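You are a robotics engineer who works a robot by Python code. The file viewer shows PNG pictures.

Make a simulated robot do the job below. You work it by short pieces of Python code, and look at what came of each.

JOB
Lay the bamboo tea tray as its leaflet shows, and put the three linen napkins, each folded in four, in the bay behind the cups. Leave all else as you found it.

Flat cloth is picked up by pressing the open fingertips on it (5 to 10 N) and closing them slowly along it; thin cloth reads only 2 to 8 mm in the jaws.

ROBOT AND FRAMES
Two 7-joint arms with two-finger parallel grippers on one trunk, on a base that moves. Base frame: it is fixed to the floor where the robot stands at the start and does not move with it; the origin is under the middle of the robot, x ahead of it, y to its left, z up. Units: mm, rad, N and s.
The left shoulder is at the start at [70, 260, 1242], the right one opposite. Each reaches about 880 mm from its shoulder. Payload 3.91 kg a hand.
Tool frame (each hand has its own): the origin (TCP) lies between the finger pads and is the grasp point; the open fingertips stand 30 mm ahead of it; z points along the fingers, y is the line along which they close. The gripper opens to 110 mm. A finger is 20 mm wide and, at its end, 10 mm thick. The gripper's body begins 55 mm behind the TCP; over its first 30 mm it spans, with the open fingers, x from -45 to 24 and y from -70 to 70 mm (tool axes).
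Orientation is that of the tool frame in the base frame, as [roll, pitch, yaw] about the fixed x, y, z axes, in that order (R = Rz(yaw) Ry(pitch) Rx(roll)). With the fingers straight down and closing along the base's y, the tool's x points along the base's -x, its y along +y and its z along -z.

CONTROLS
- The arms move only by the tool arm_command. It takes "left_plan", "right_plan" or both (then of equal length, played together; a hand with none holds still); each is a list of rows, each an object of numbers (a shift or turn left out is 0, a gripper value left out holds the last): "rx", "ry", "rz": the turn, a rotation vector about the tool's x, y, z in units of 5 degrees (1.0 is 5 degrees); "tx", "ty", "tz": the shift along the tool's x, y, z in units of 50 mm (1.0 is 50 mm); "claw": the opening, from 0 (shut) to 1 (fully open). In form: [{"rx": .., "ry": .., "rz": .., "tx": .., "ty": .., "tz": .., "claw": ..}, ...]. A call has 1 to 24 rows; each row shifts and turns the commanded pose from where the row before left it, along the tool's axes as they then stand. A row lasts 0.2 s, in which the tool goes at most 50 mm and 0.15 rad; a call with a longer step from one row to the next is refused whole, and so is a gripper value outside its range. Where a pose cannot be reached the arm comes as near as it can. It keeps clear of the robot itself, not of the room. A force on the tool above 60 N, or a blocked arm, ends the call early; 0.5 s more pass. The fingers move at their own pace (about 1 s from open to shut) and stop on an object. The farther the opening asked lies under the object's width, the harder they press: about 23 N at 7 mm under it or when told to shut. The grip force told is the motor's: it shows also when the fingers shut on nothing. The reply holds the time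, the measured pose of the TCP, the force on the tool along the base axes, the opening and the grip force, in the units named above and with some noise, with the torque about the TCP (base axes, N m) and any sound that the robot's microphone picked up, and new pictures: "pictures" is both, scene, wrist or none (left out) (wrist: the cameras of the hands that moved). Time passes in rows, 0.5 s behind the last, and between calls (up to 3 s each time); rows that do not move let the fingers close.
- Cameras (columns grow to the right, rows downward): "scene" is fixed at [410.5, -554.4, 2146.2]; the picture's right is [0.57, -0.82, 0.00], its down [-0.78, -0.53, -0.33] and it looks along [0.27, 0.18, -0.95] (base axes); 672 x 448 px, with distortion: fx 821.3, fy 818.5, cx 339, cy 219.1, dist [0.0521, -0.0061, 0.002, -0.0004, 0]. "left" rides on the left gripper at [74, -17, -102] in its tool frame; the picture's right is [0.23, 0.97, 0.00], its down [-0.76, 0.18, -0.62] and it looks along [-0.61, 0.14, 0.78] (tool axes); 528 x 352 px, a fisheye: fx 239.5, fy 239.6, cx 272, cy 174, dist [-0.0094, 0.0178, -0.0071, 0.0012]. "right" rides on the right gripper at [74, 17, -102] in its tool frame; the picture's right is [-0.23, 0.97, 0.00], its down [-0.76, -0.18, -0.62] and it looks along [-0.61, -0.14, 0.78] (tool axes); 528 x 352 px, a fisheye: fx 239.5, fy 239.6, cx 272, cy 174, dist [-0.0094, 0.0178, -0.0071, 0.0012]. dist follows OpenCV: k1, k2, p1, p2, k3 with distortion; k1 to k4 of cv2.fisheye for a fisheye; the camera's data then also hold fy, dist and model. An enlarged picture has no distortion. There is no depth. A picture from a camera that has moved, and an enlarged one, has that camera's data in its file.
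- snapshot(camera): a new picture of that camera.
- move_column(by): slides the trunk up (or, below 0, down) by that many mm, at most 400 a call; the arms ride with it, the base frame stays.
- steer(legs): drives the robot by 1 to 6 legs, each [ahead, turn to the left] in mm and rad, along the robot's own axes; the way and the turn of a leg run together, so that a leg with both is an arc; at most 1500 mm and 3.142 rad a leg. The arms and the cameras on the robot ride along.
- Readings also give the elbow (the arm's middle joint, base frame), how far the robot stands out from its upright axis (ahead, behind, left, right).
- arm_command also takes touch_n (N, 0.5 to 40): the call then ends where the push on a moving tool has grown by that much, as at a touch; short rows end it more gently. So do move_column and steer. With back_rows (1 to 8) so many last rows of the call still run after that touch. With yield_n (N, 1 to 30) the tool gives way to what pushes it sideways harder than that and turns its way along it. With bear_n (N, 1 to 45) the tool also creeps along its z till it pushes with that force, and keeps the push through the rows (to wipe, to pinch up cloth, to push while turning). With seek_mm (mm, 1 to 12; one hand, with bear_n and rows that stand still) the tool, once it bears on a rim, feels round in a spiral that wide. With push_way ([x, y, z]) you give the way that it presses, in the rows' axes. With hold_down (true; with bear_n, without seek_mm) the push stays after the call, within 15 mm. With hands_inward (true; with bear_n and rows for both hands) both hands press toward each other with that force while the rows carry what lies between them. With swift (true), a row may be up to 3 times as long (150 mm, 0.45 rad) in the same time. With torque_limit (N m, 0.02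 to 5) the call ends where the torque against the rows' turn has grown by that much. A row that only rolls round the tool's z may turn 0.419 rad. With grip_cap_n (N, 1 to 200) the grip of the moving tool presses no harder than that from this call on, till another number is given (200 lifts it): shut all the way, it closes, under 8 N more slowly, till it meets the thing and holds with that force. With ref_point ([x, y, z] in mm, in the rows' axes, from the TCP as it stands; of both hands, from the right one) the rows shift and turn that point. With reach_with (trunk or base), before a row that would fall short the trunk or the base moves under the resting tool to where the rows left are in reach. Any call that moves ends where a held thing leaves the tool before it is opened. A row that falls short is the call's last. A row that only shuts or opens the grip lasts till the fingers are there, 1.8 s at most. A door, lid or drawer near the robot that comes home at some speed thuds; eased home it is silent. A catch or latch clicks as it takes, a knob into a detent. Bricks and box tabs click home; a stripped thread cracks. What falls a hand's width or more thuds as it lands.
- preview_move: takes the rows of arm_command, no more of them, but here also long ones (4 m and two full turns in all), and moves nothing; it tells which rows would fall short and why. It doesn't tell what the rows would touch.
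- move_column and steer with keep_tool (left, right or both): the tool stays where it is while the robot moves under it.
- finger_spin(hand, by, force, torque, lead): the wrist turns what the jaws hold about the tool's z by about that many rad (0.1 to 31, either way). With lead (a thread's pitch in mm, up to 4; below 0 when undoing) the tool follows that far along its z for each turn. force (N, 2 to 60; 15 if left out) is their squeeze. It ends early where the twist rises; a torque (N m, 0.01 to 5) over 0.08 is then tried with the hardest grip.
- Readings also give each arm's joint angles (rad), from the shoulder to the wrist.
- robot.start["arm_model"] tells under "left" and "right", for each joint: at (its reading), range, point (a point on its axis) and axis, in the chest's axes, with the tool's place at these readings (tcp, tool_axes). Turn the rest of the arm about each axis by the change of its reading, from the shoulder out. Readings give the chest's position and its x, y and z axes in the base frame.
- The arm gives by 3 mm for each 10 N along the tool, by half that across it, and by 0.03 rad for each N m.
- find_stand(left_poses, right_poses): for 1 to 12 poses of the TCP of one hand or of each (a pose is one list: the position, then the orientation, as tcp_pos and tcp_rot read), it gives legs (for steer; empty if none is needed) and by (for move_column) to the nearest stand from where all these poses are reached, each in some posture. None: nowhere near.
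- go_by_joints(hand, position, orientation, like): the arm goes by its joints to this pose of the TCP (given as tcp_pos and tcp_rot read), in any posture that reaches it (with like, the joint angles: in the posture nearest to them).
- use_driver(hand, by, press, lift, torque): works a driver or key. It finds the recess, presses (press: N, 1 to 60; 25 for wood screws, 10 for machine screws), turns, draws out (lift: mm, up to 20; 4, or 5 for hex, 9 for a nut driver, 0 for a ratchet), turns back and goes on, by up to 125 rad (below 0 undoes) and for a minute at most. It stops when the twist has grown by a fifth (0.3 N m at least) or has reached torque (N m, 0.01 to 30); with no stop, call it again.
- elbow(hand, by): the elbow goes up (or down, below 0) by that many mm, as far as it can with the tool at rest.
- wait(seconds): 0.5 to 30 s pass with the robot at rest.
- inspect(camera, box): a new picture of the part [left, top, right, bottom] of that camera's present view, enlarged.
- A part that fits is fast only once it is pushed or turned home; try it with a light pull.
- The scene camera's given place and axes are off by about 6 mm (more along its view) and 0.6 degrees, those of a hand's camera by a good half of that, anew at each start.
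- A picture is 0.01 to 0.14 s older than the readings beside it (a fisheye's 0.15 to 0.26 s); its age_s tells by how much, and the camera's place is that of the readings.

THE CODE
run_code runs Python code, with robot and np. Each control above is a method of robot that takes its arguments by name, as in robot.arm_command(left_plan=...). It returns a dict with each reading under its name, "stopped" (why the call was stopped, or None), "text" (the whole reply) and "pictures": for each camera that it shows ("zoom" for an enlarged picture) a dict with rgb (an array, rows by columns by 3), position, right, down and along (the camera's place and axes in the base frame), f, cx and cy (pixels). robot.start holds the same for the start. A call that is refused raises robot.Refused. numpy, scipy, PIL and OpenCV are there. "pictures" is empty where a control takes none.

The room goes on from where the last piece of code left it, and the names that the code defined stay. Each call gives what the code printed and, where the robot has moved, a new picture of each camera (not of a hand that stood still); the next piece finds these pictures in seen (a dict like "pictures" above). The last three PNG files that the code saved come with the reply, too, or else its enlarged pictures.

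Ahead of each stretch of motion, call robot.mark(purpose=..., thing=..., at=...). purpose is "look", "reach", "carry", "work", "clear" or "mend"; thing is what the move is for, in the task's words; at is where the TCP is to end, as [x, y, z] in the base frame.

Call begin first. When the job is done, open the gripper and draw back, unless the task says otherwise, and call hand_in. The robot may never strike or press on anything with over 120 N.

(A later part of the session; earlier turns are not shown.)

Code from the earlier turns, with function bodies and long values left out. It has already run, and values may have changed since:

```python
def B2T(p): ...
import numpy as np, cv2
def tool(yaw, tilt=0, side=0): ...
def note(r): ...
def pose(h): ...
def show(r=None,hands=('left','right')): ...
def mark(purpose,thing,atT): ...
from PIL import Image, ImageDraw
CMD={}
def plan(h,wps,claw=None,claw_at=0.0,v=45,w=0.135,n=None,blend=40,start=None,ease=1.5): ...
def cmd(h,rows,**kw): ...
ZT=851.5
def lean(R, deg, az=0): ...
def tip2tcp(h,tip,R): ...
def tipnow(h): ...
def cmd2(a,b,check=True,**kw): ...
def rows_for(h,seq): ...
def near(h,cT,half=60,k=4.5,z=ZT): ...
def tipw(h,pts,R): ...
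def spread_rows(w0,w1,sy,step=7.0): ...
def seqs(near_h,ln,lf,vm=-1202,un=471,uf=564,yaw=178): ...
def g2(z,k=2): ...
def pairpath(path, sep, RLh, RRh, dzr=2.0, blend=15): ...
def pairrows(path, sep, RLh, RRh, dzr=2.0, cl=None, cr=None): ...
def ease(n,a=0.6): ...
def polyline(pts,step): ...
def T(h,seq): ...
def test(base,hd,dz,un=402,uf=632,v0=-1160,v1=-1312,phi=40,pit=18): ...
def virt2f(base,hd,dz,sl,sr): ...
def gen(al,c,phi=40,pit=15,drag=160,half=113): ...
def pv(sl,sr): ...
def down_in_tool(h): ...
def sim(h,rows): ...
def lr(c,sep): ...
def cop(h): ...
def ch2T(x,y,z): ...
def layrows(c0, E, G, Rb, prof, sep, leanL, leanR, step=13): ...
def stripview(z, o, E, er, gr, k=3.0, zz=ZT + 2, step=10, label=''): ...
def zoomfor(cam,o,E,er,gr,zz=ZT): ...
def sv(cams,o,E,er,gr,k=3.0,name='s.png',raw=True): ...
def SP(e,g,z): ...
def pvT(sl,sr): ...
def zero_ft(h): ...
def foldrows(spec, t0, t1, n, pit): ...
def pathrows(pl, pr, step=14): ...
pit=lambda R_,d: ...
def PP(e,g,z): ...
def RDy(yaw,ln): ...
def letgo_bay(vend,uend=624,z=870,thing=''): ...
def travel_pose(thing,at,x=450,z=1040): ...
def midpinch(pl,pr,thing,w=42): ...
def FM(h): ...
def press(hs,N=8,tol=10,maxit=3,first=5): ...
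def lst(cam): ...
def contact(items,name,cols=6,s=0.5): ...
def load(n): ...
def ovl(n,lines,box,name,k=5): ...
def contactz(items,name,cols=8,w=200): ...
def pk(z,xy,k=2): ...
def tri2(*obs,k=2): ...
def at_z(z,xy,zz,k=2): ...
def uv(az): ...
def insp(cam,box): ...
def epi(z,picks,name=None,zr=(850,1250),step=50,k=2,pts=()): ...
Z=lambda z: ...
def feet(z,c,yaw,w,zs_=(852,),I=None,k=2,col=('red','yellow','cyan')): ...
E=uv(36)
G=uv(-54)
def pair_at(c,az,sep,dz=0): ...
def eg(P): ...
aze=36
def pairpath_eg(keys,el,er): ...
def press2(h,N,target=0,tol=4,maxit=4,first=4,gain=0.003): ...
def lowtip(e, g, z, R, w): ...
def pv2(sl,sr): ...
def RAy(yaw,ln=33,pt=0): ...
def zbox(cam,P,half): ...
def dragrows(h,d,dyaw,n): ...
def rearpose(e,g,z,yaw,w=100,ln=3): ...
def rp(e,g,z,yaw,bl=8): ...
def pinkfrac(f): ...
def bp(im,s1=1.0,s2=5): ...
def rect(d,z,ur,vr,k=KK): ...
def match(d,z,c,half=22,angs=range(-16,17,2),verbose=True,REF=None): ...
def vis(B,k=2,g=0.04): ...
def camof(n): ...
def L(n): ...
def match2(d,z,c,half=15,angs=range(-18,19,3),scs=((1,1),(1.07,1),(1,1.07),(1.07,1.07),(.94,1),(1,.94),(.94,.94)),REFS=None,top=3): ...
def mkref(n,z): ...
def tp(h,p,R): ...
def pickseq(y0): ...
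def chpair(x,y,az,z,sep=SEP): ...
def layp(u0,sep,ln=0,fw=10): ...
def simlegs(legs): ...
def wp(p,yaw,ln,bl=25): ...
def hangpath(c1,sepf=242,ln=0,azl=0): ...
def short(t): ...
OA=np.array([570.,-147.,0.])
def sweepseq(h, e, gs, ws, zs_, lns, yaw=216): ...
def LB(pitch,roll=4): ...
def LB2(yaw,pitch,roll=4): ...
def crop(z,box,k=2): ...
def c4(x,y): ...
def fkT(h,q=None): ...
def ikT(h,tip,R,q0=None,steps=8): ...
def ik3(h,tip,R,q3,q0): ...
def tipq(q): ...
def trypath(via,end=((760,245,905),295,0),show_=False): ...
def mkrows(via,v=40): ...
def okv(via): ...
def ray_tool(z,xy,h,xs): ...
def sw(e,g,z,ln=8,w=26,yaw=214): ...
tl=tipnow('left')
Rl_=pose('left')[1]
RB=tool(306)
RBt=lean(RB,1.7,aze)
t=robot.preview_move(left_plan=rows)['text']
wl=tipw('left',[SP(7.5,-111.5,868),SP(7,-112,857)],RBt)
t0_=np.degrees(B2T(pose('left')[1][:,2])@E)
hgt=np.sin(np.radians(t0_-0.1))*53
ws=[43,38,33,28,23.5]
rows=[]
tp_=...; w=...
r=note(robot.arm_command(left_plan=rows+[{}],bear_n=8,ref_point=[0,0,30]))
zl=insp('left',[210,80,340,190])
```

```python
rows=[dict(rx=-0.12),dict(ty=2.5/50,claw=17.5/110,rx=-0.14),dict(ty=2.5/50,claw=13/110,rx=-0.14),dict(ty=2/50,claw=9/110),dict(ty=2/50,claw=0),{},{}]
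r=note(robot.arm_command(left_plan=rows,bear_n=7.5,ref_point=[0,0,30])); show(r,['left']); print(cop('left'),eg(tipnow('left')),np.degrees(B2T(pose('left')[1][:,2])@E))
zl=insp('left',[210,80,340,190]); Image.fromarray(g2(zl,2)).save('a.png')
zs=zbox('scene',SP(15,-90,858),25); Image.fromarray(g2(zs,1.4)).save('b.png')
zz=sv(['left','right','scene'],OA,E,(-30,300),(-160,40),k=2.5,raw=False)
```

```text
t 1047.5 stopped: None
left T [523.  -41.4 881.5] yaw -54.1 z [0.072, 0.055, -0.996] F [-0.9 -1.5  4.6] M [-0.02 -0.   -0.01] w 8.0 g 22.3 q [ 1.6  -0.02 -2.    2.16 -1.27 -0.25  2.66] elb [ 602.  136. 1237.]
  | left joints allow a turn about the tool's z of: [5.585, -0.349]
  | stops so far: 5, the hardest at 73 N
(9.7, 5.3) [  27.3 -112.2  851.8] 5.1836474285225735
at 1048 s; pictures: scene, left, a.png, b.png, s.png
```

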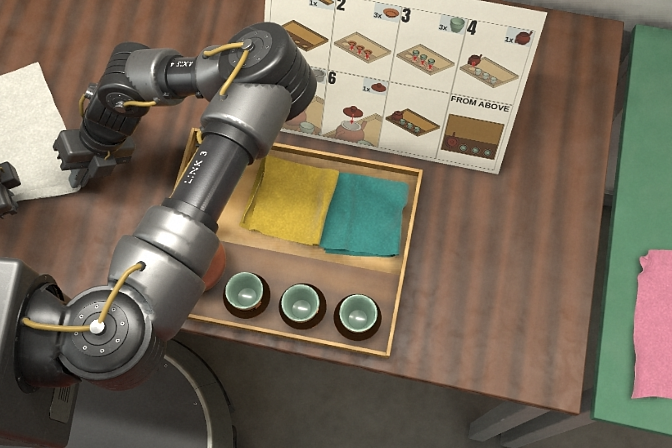

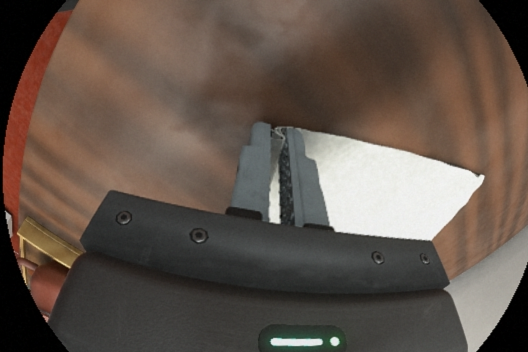

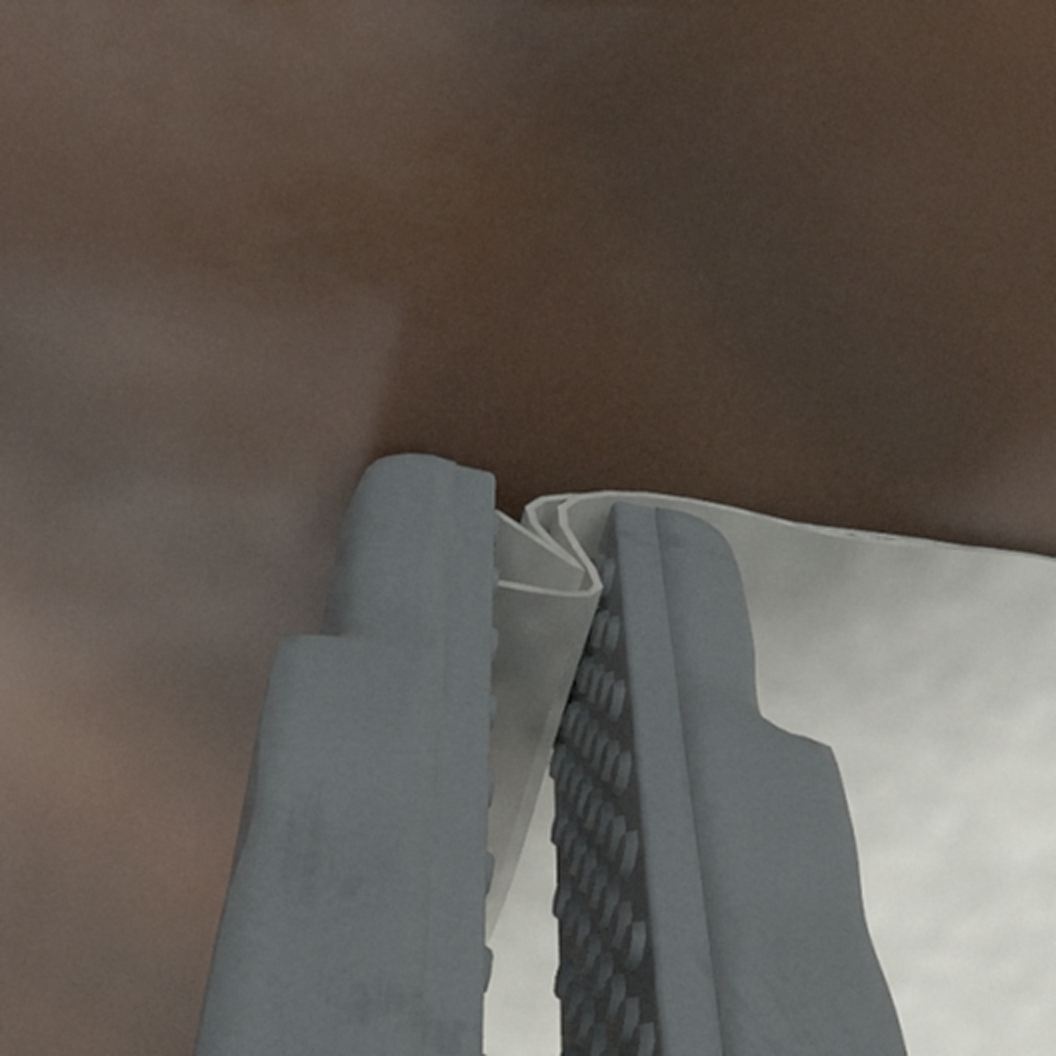

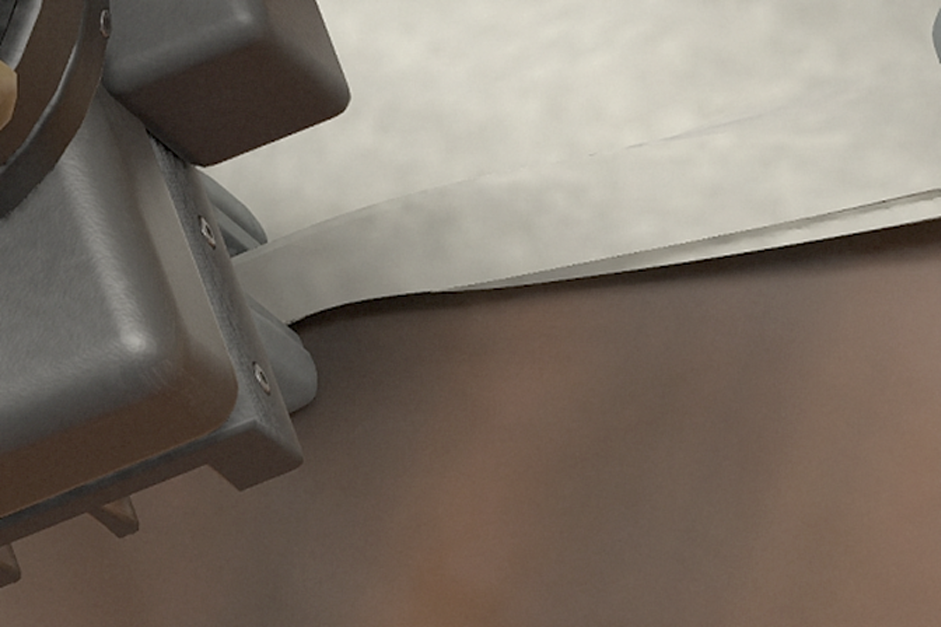

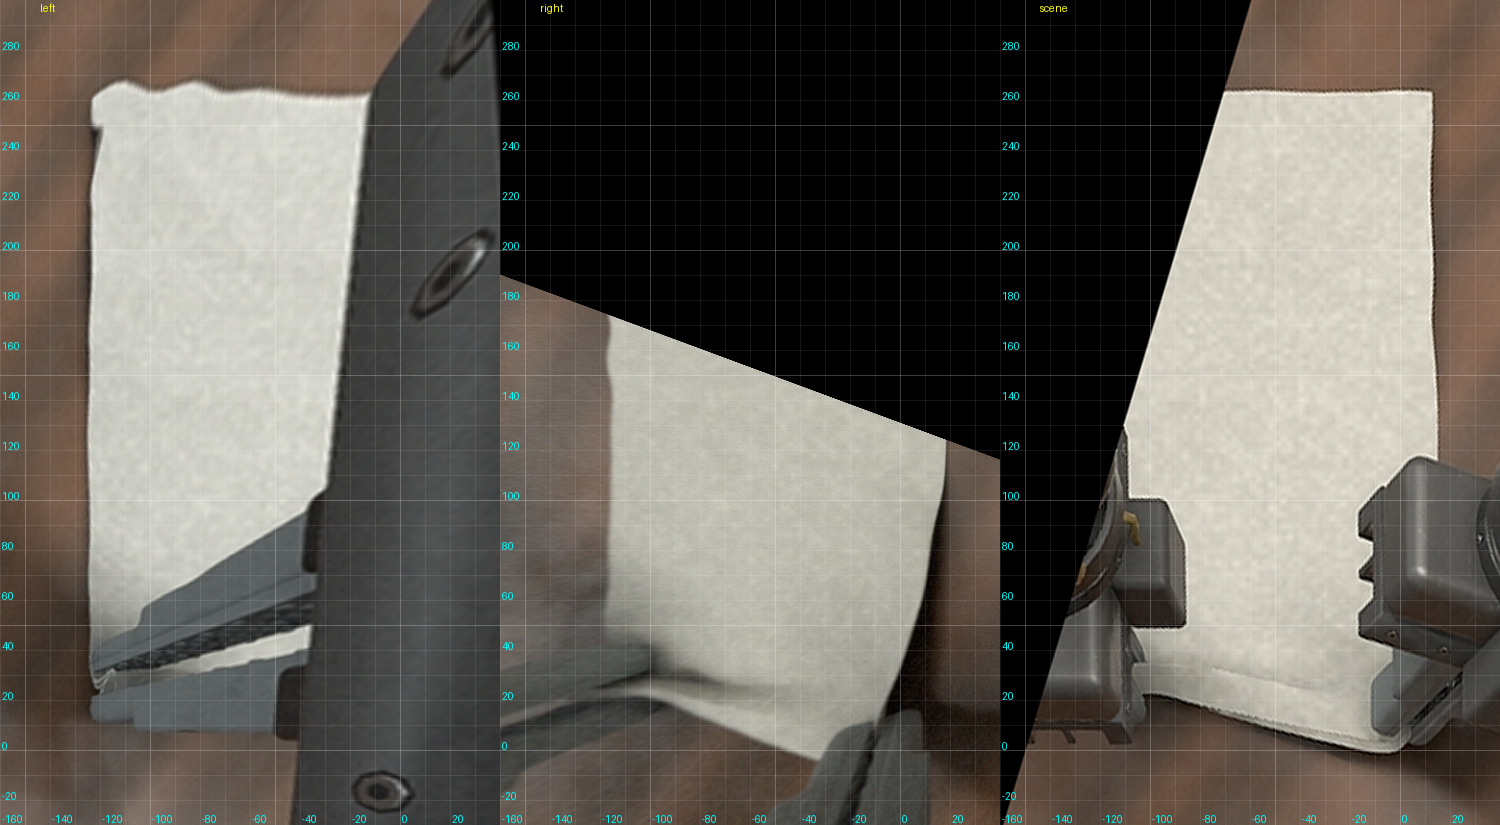

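```python
tl=tipnow('left'); tr=tipnow('right')
pl1=[(tl,pose('left')[1]),(SP(44,-111,877),LB(3,2)),(SP(85,-110.5,911),LB(-2)),(SP(129,-110,932),LB(-8))]
pr1=[(tr,pose('right')[1]),(SP(28,-1,892),RAy(198,32)),(SP(76,-2,929),RAy(166,29)),(SP(130,-3,952),RAy(126,26))]
pl2=[pl1[-1],(SP(180,-110,902),LB(-15)),(SP(226,-111,863),LB(-22))]
pr2=[pr1[-1],(SP(196,-3,916),RAy(84,30,8)),(SP(256,-5,868),RAy(45,33,16))]
print(short(pv2(pl1[1:]+pl2[1:],pr1[1:]+pr2[1:])))
a,b=pathrows(pl1,pr1,step=10); mx=max(np.linalg.norm([x['rx'],x['ry'],x['rz']]) for x in b)*0.0873; print(len(a),mx)
if mx<0.149:
    mark('work','white napkin',tip2tcp('right',pr2[-1][0],pr2[-1][1])); r=cmd2(a+[{}],b+[{}]); print(eg(tipnow('left')),eg(tipnow('right')))
    zz=sv(['left','right','scene'],OA,E,(60,320),(-160,60),k=2.35,raw=False)
    zl=insp('left',[180,40,500,260]); zr=insp('right',[120,0,400,240]); Image.fromarray(np.hstack([g2(zl,1.5),g2(zr,1.5)])).save('a.png')
```

```text
OK
16 0.1268755841624394
t 1051.1 stopped: None
left T [611.9  23.2 959.4] yaw -54.0 z [-0.066, -0.139, -0.988] F [ 1.1 -1.1 -0.6] M [-0.1  -0.03 -0.02] w 3.5 g 23.1 q [ 1.76  0.36 -1.94  1.99 -1.09  0.12  2.13] elb [ 567.  275. 1300.]
right T [681.6 -78.4 977. ] yaw 126.0 z [-0.262, 0.357, -0.896] F [-0.5  1.2 -0.5] M [0.1  0.13 0.02] w 2.1 g 22.8 q [ 1.65  0.21 -1.8   1.55 -1.01  0.38  0.91] elb [ 662. -394. 1265.]
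  | left joints allow a turn about the tool's z of: [5.236, -0.873]
  | right joints allow a turn about the tool's z of: [2.269, -4.363]
  | stops so far: 5, the hardest at 73 N
[ 130.4 -109.9  929.9] [131.1  -3.8 951.1]
at 1051 s; pictures: scene, right, left, s.png, a.png
```

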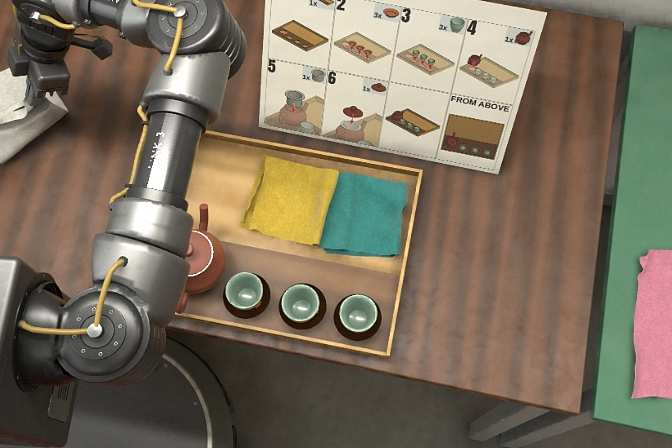

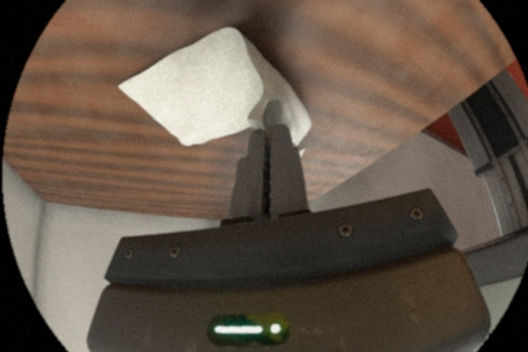

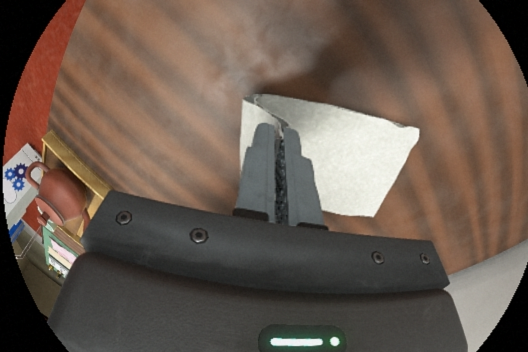

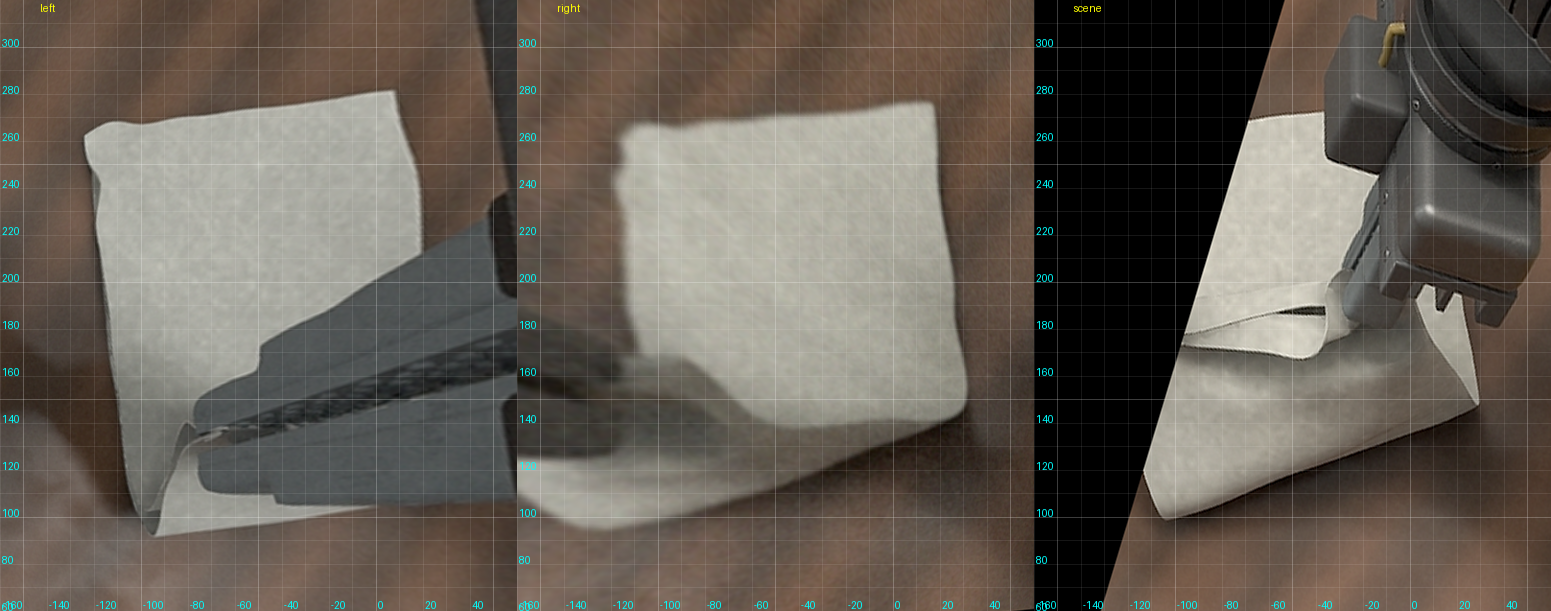

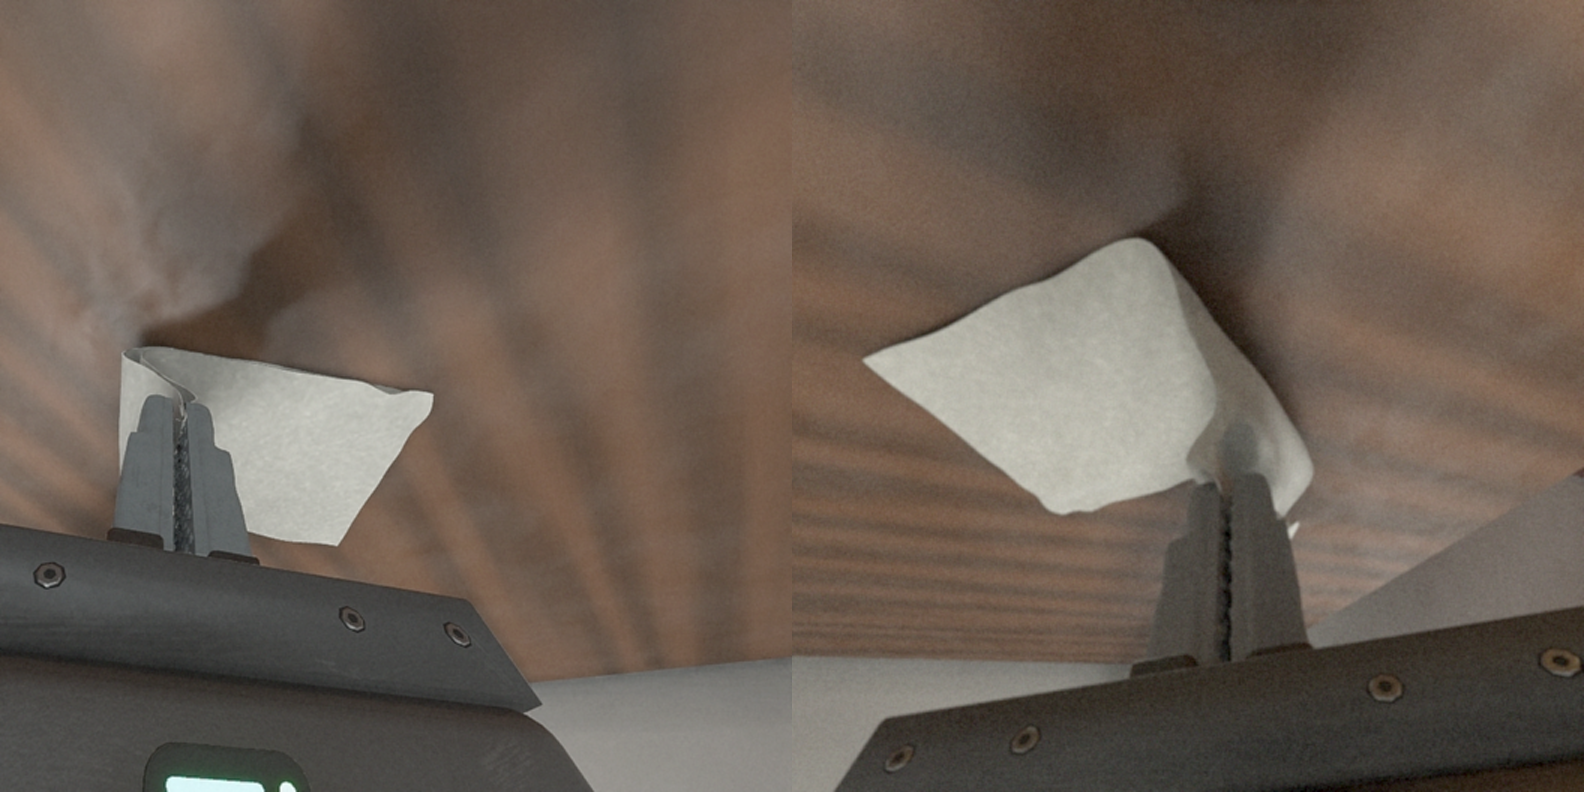

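```python
zl=insp('left',[230,80,320,170]); Image.fromarray(g2(zl,2)).save('a.png')
zs=insp('scene',[0,60,90,170]); Image.fromarray(g2(zs,1.4)).save('b.png')
zr=insp('right',[225,70,325,170]); Image.fromarray(g2(zr,1.6)).save('c.png')
```

```text
at 1051 s; pictures: a.png, b.png, c.png
```

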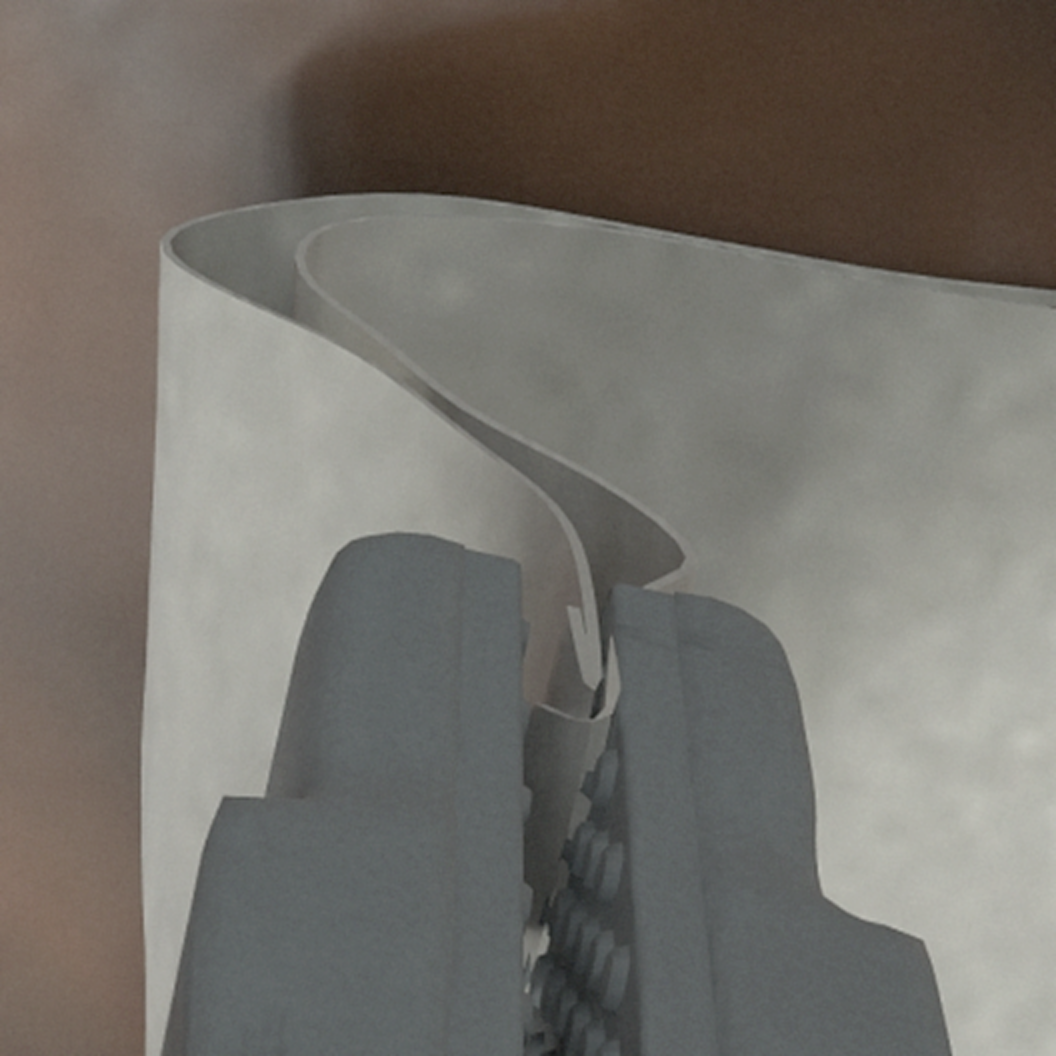

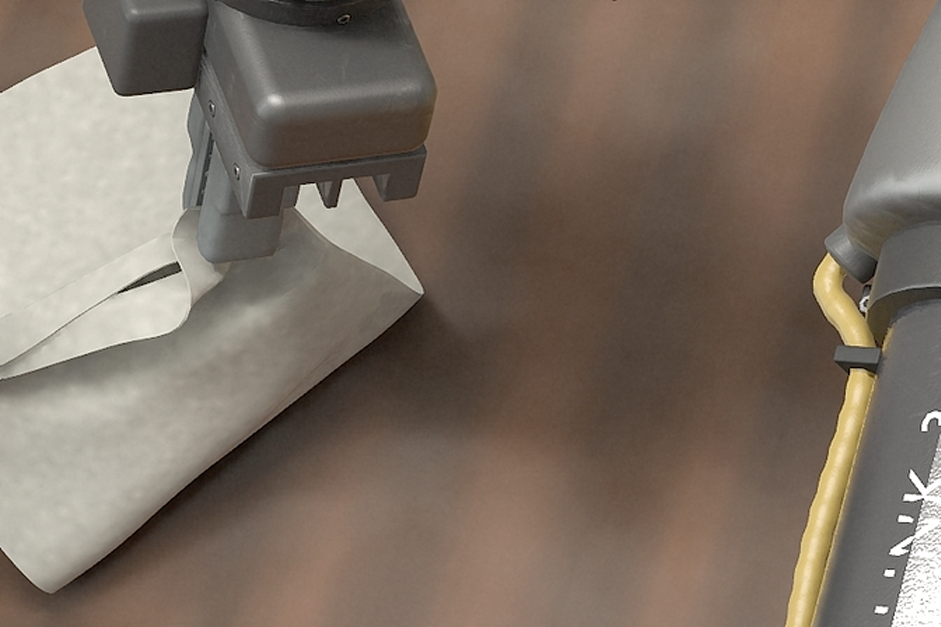

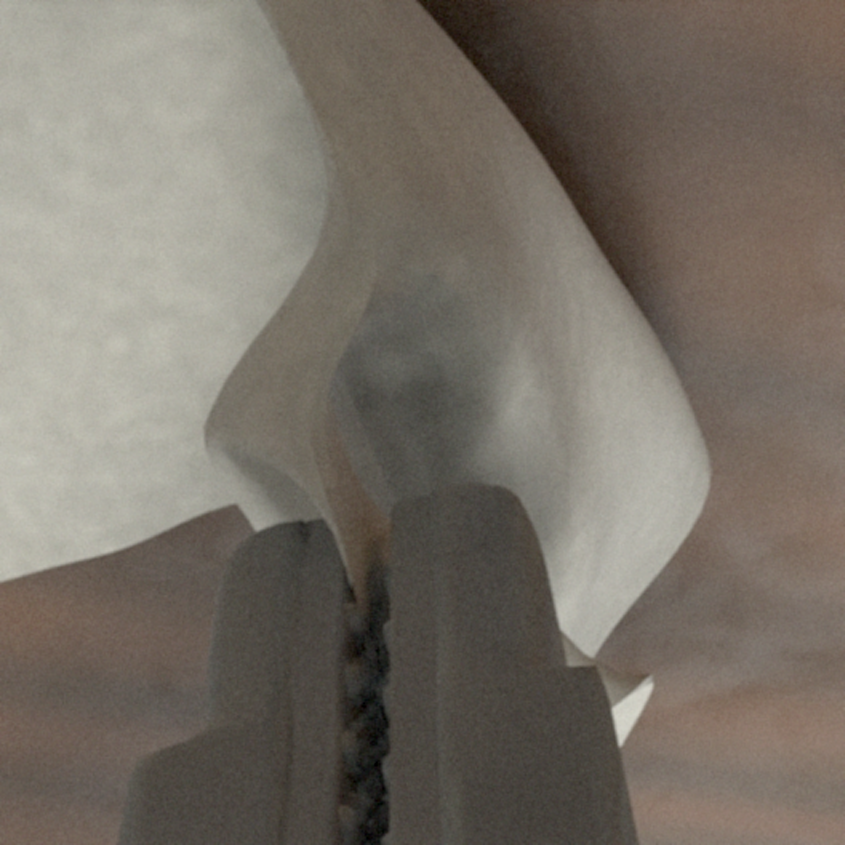

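```python
tl=tipnow('left'); tr=tipnow('right')
pl2=[(tl,pose('left')[1]),(SP(170,-108,ZT+68),LB2(308,-12)),(SP(208,-107.5,ZT+42),LB2(310,-17))]
pr2=[(tr,pose('right')[1]),(SP(178,-3.5,ZT+84),RAy(100,28,4)),(SP(224,-4,ZT+51),RAy(72,31,10))]
a,b=pathrows(pl2,pr2,step=10); mx=max(np.linalg.norm([x['rx'],x['ry'],x['rz']]) for x in b)*0.0873; print(len(a),mx)
r=cmd2(a+[{}],b+[{}]); print(eg(tipnow('left')),eg(tipnow('right')))
zz=sv(['left','right','scene'],OA,E,(80,340),(-160,60),k=2.35,raw=False)
zl=insp('left',[150,50,400,220]); zr=insp('right',[170,0,420,200]); Image.fromarray(np.hstack([g2(zl,1.5),g2(zr,1.5)])).save('a.png')
```

```text
11 0.09598792571306285
t 1054.0 stopped: None
left T [679.3  69.8 921.7] yaw -50.0 z [-0.177, -0.239, -0.955] F [ 0.1  0.3 -0.8] M [-0.08 -0.02 -0.01] w 3.5 g 23.0 q [ 1.68  0.4  -2.01  1.59 -1.04  0.37  1.81] elb [ 564.  290. 1266.]
right T [754.1 -29.1 926.9] yaw 79.0 z [-0.179, 0.502, -0.846] F [0.8 0.1 0.4] M [0.   0.11 0.08] w 2.1 g 22.8 q [ 1.46  0.09 -1.66  1.12 -1.01  0.33  1.47] elb [ 658. -351. 1193.]
  | left joints allow a turn about the tool's z of: [5.061, -1.222]
  | right joints allow a turn about the tool's z of: [1.745, -5.061]
  | stops so far: 5, the hardest at 73 N
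[ 207.9 -107.5  893.2] [223.3  -3.2 902.5]
at 1054 s; pictures: scene, right, left, s.png, a.png
```

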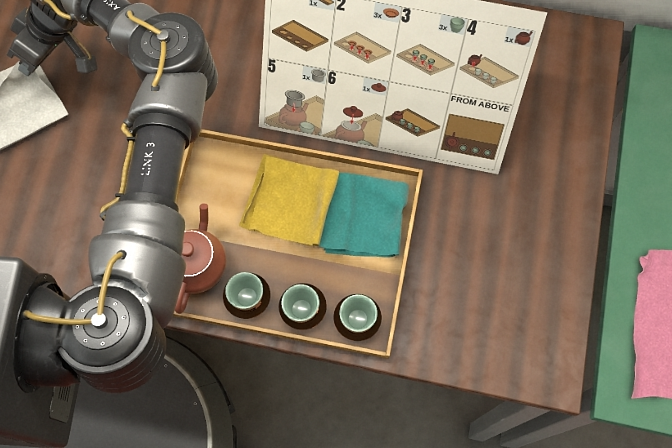

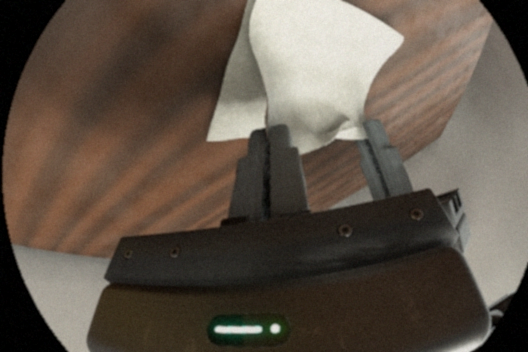

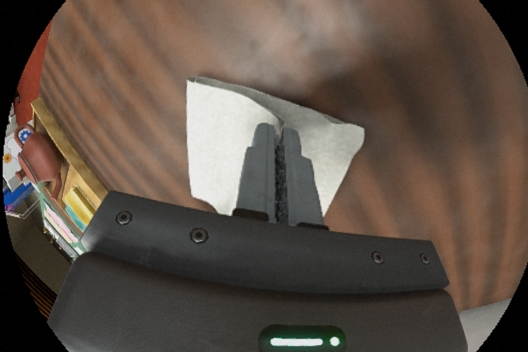

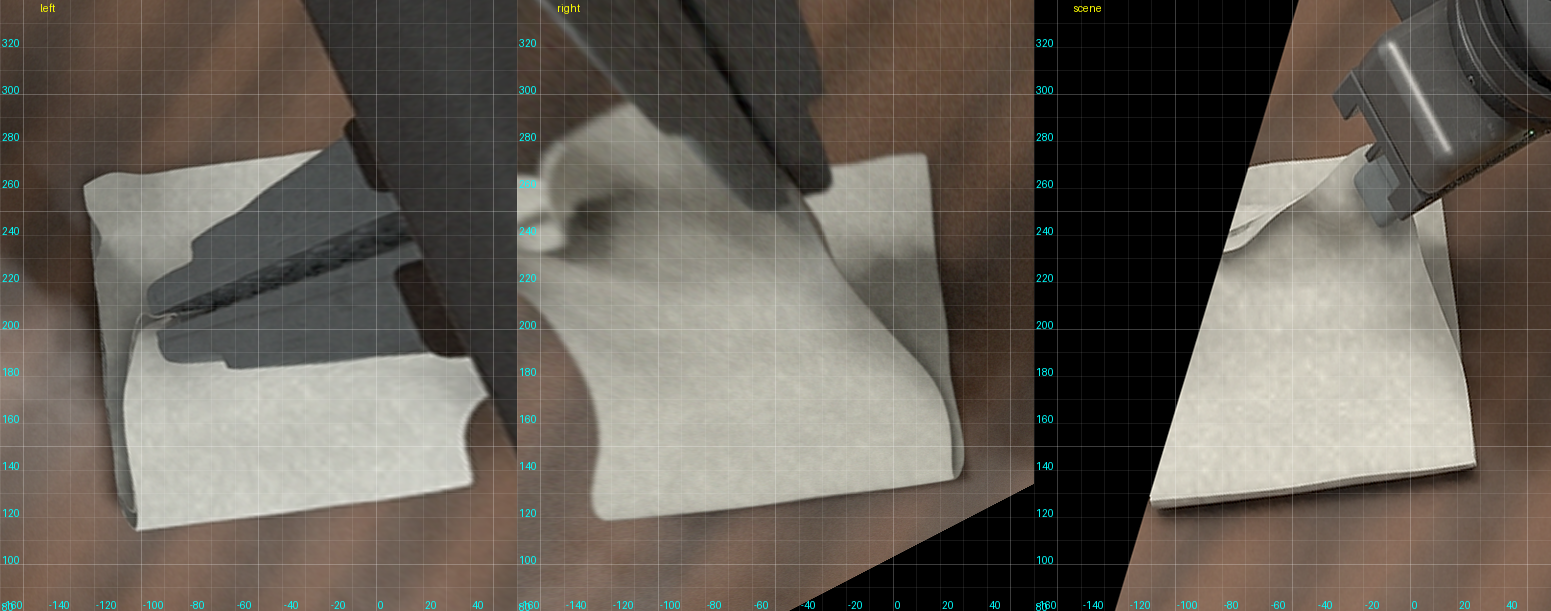

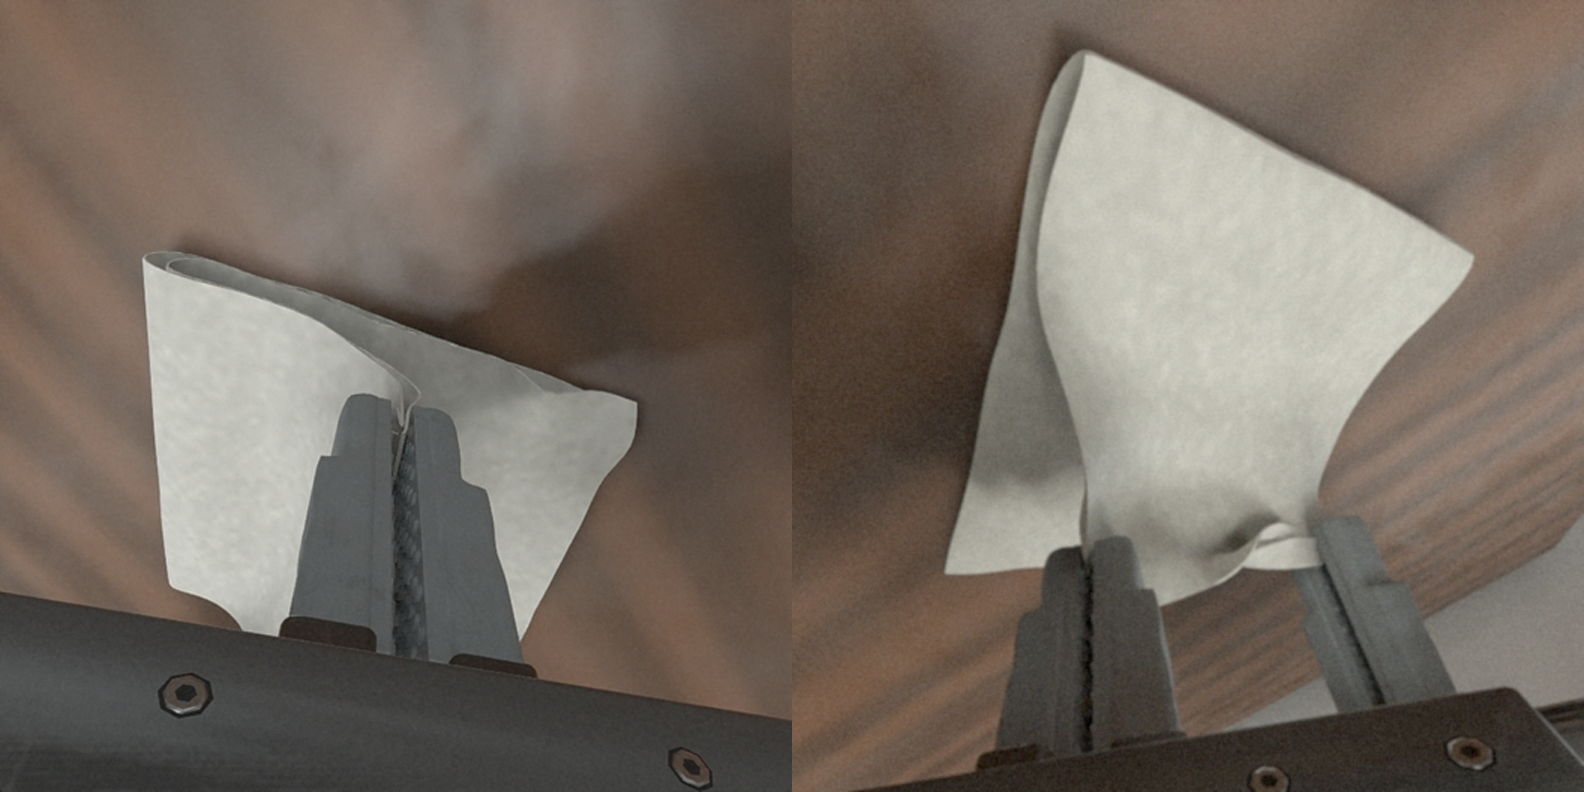

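```python
tl=tipnow('left'); tr=tipnow('right')
pl3=[(tl,pose('left')[1]),(SP(226,-107.5,ZT+25),LB2(311,-20)),(SP(238,-108,ZT+11),LB2(312,-23))]
pr3=[(tr,pose('right')[1]),(SP(246,-4,ZT+32),RAy(57,32,13)),(SP(263.5,-5.5,ZT+16),RAy(45,33,16))]
a,b=pathrows(pl3,pr3,step=9); mx=max(np.linalg.norm([x['rx'],x['ry'],x['rz']]) for x in b)*0.0873; print(len(a),mx)
r=cmd2(a+[{}],b+[{}]); print(eg(tipnow('left')),eg(tipnow('right')))
zz=sv(['left','right','scene'],OA,E,(100,340),(-160,60),k=2.35,raw=False)
zl=insp('left',[150,50,400,220]); zr=insp('right',[170,0,420,200]); Image.fromarray(np.hstack([g2(zl,1.5),g2(zr,1.5)])).save('a.png')
```

```text
6 0.08182036256736828
t 1055.8 stopped: None
left T [705.7  90.3 890.8] yaw -48.0 z [-0.246, -0.311, -0.918] F [ 0.1  0.5 -0.6] M [-0.12 -0.02  0.01] w 3.5 g 23.2 q [ 1.61  0.37 -2.06  1.33 -1.02  0.54  1.65] elb [ 570.  277. 1238.]
right T [783.4  -5.1 890.9] yaw 56.0 z [-0.134, 0.572, -0.809] F [0.2 0.2 0.7] M [-0.03  0.07  0.05] w 2.1 g 23.4 q [ 1.35  0.   -1.59  0.85 -0.99  0.32  1.69] elb [ 646. -318. 1156.]
  | left joints allow a turn about the tool's z of: [4.887, -1.571]
  | right joints allow a turn about the tool's z of: [1.92, -5.585]
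  | stops so far: 5, the hardest at 73 N
[ 238.3 -108.   863.4] [263.5  -6.2 867.6]
at 1056 s; pictures: scene, right, left, s.png, a.png
```

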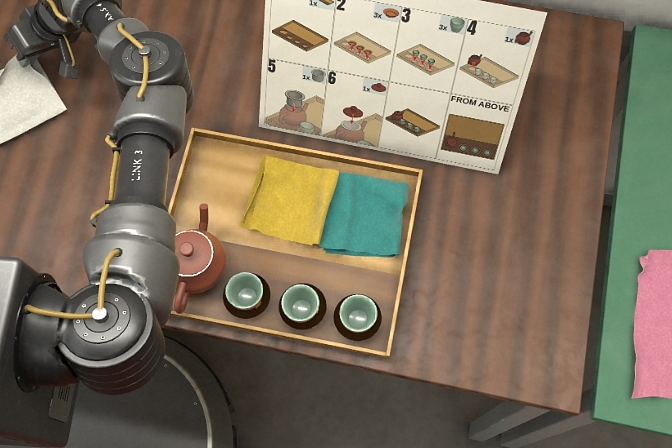

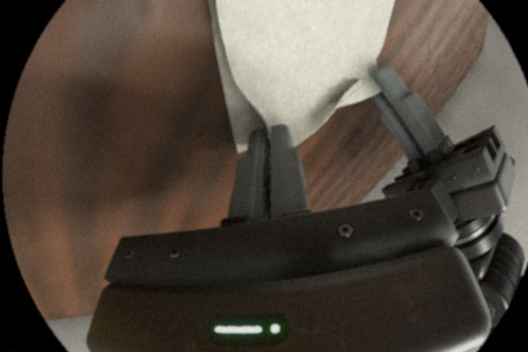

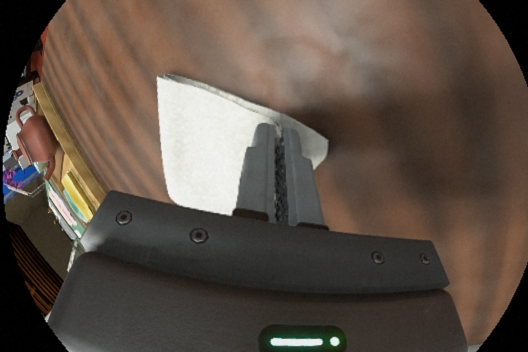

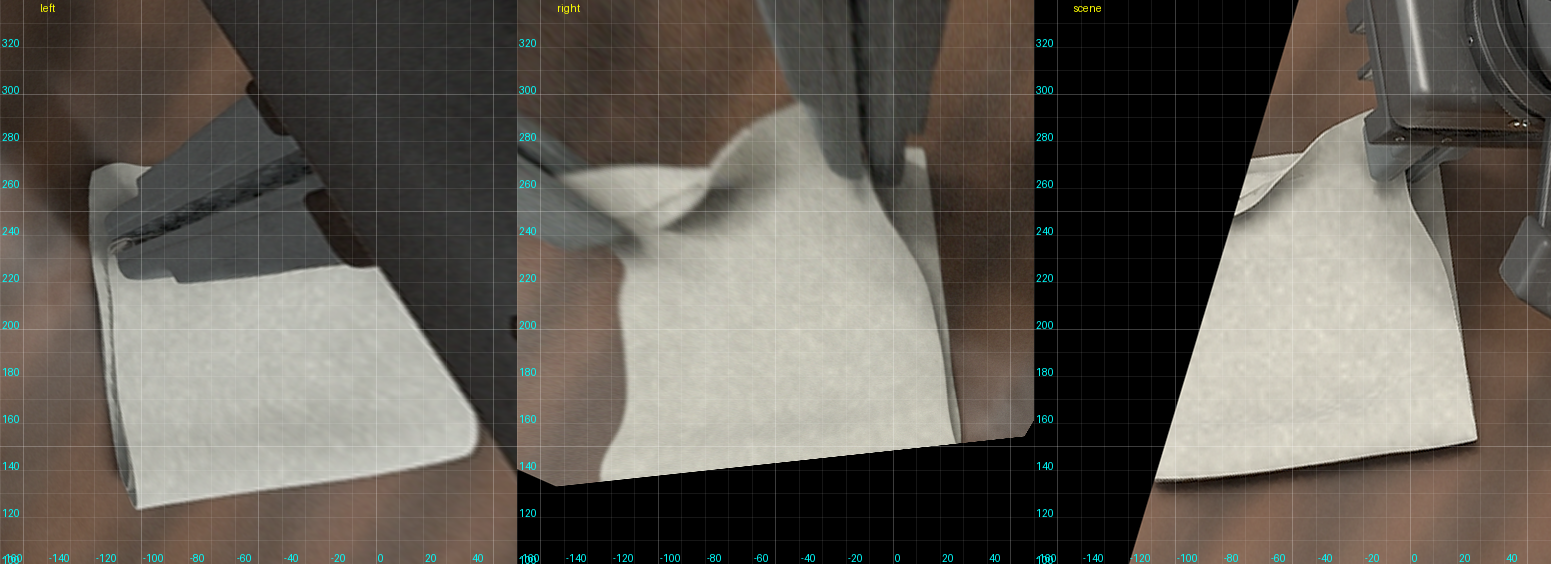

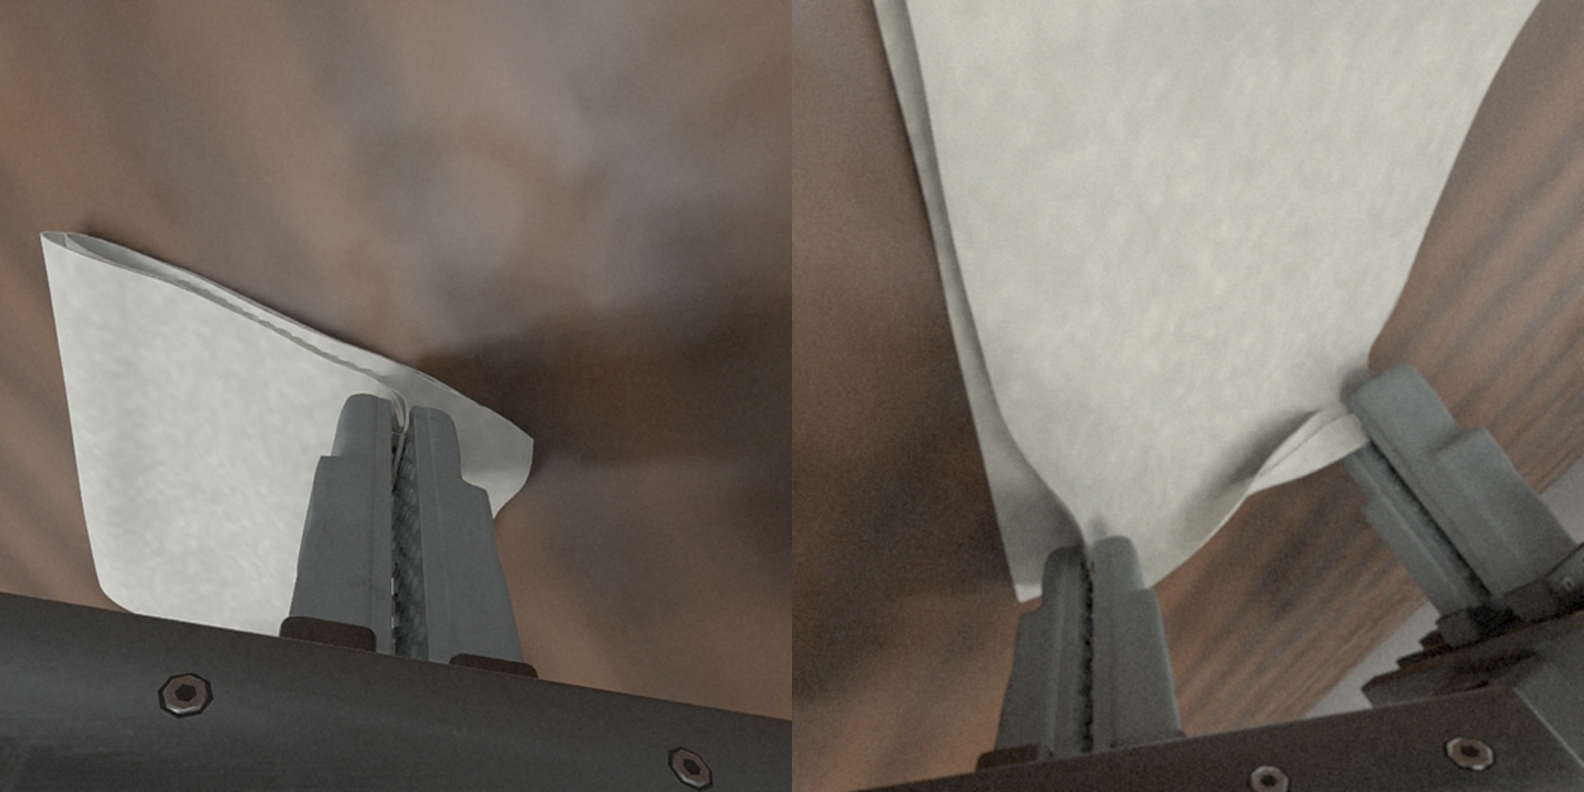

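```python
tl=tipnow('left'); tr=tipnow('right'); Rl_=pose('left')[1]; Rr_=pose('right')[1]
Eq=uv(42.5); Gq=uv(-47.5); Y=312
mark('clear','white napkin',tip2tcp('right',tr+Z(30)+30*Gq,Rr_))
a=rows_for('left',[(tl+3*Eq+Z(0.5),LB2(Y,-19)),(tl+10*Eq+Z(1),LB2(Y,-14)),(tl+18*Eq+Z(1),LB2(Y,-9)),(tl+24*Eq+Z(0),LB2(Y,-5)),(tl+26*Eq+Z(-1),LB2(Y,-4))])
b=rows_for('right',[(tr+1*Gq,Rr_),(tr+5*Gq+Z(2),Rr_),(tr+12*Gq+Z(6),Rr_),(tr+20*Gq+Z(12),Rr_),(tr+26*Gq+Z(18),Rr_)])
a[0]['claw']=14/110; a[1]['claw']=30/110; a[2]['claw']=44/110; b[0]['claw']=12/110; b[1]['claw']=26/110
r=cmd2(a,b); CMD.clear()
zz=sv(['left','right','scene'],OA,E,(100,340),(-160,60),k=2.35,raw=False)
zl=insp('left',[150,50,400,220]); zr=insp('right',[170,0,420,200]); Image.fromarray(np.hstack([g2(zl,1.5),g2(zr,1.5)])).save('a.png')
```

```text
t 1057.3 stopped: None
left T [717.1 101.6 891.5] yaw -48.0 z [-0.005, -0.101, -0.995] F [ 0.1  0.2 -0.6] M [-0.06  0.01 -0.03] w 43.9 g 0.0 q [ 1.68  0.37 -2.1   1.54 -1.    0.16  1.8 ] elb [ 569.  280. 1262.]
right T [801.9 -24.3 908.6] yaw 56.0 z [-0.134, 0.572, -0.809] F [ 0.8  0.1 -0.1] M [0.   0.11 0.05] w 26.1 g 0.1 q [ 1.4   0.03 -1.64  0.83 -0.99  0.4   1.69] elb [ 651. -326. 1174.]
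  | left joints allow a turn about the tool's z of: [4.887, -1.396]
  | right joints allow a turn about the tool's z of: [1.92, -5.411]
  | stops so far: 5, the hardest at 73 N
at 1057 s; pictures: scene, right, left, s.png, a.png
```

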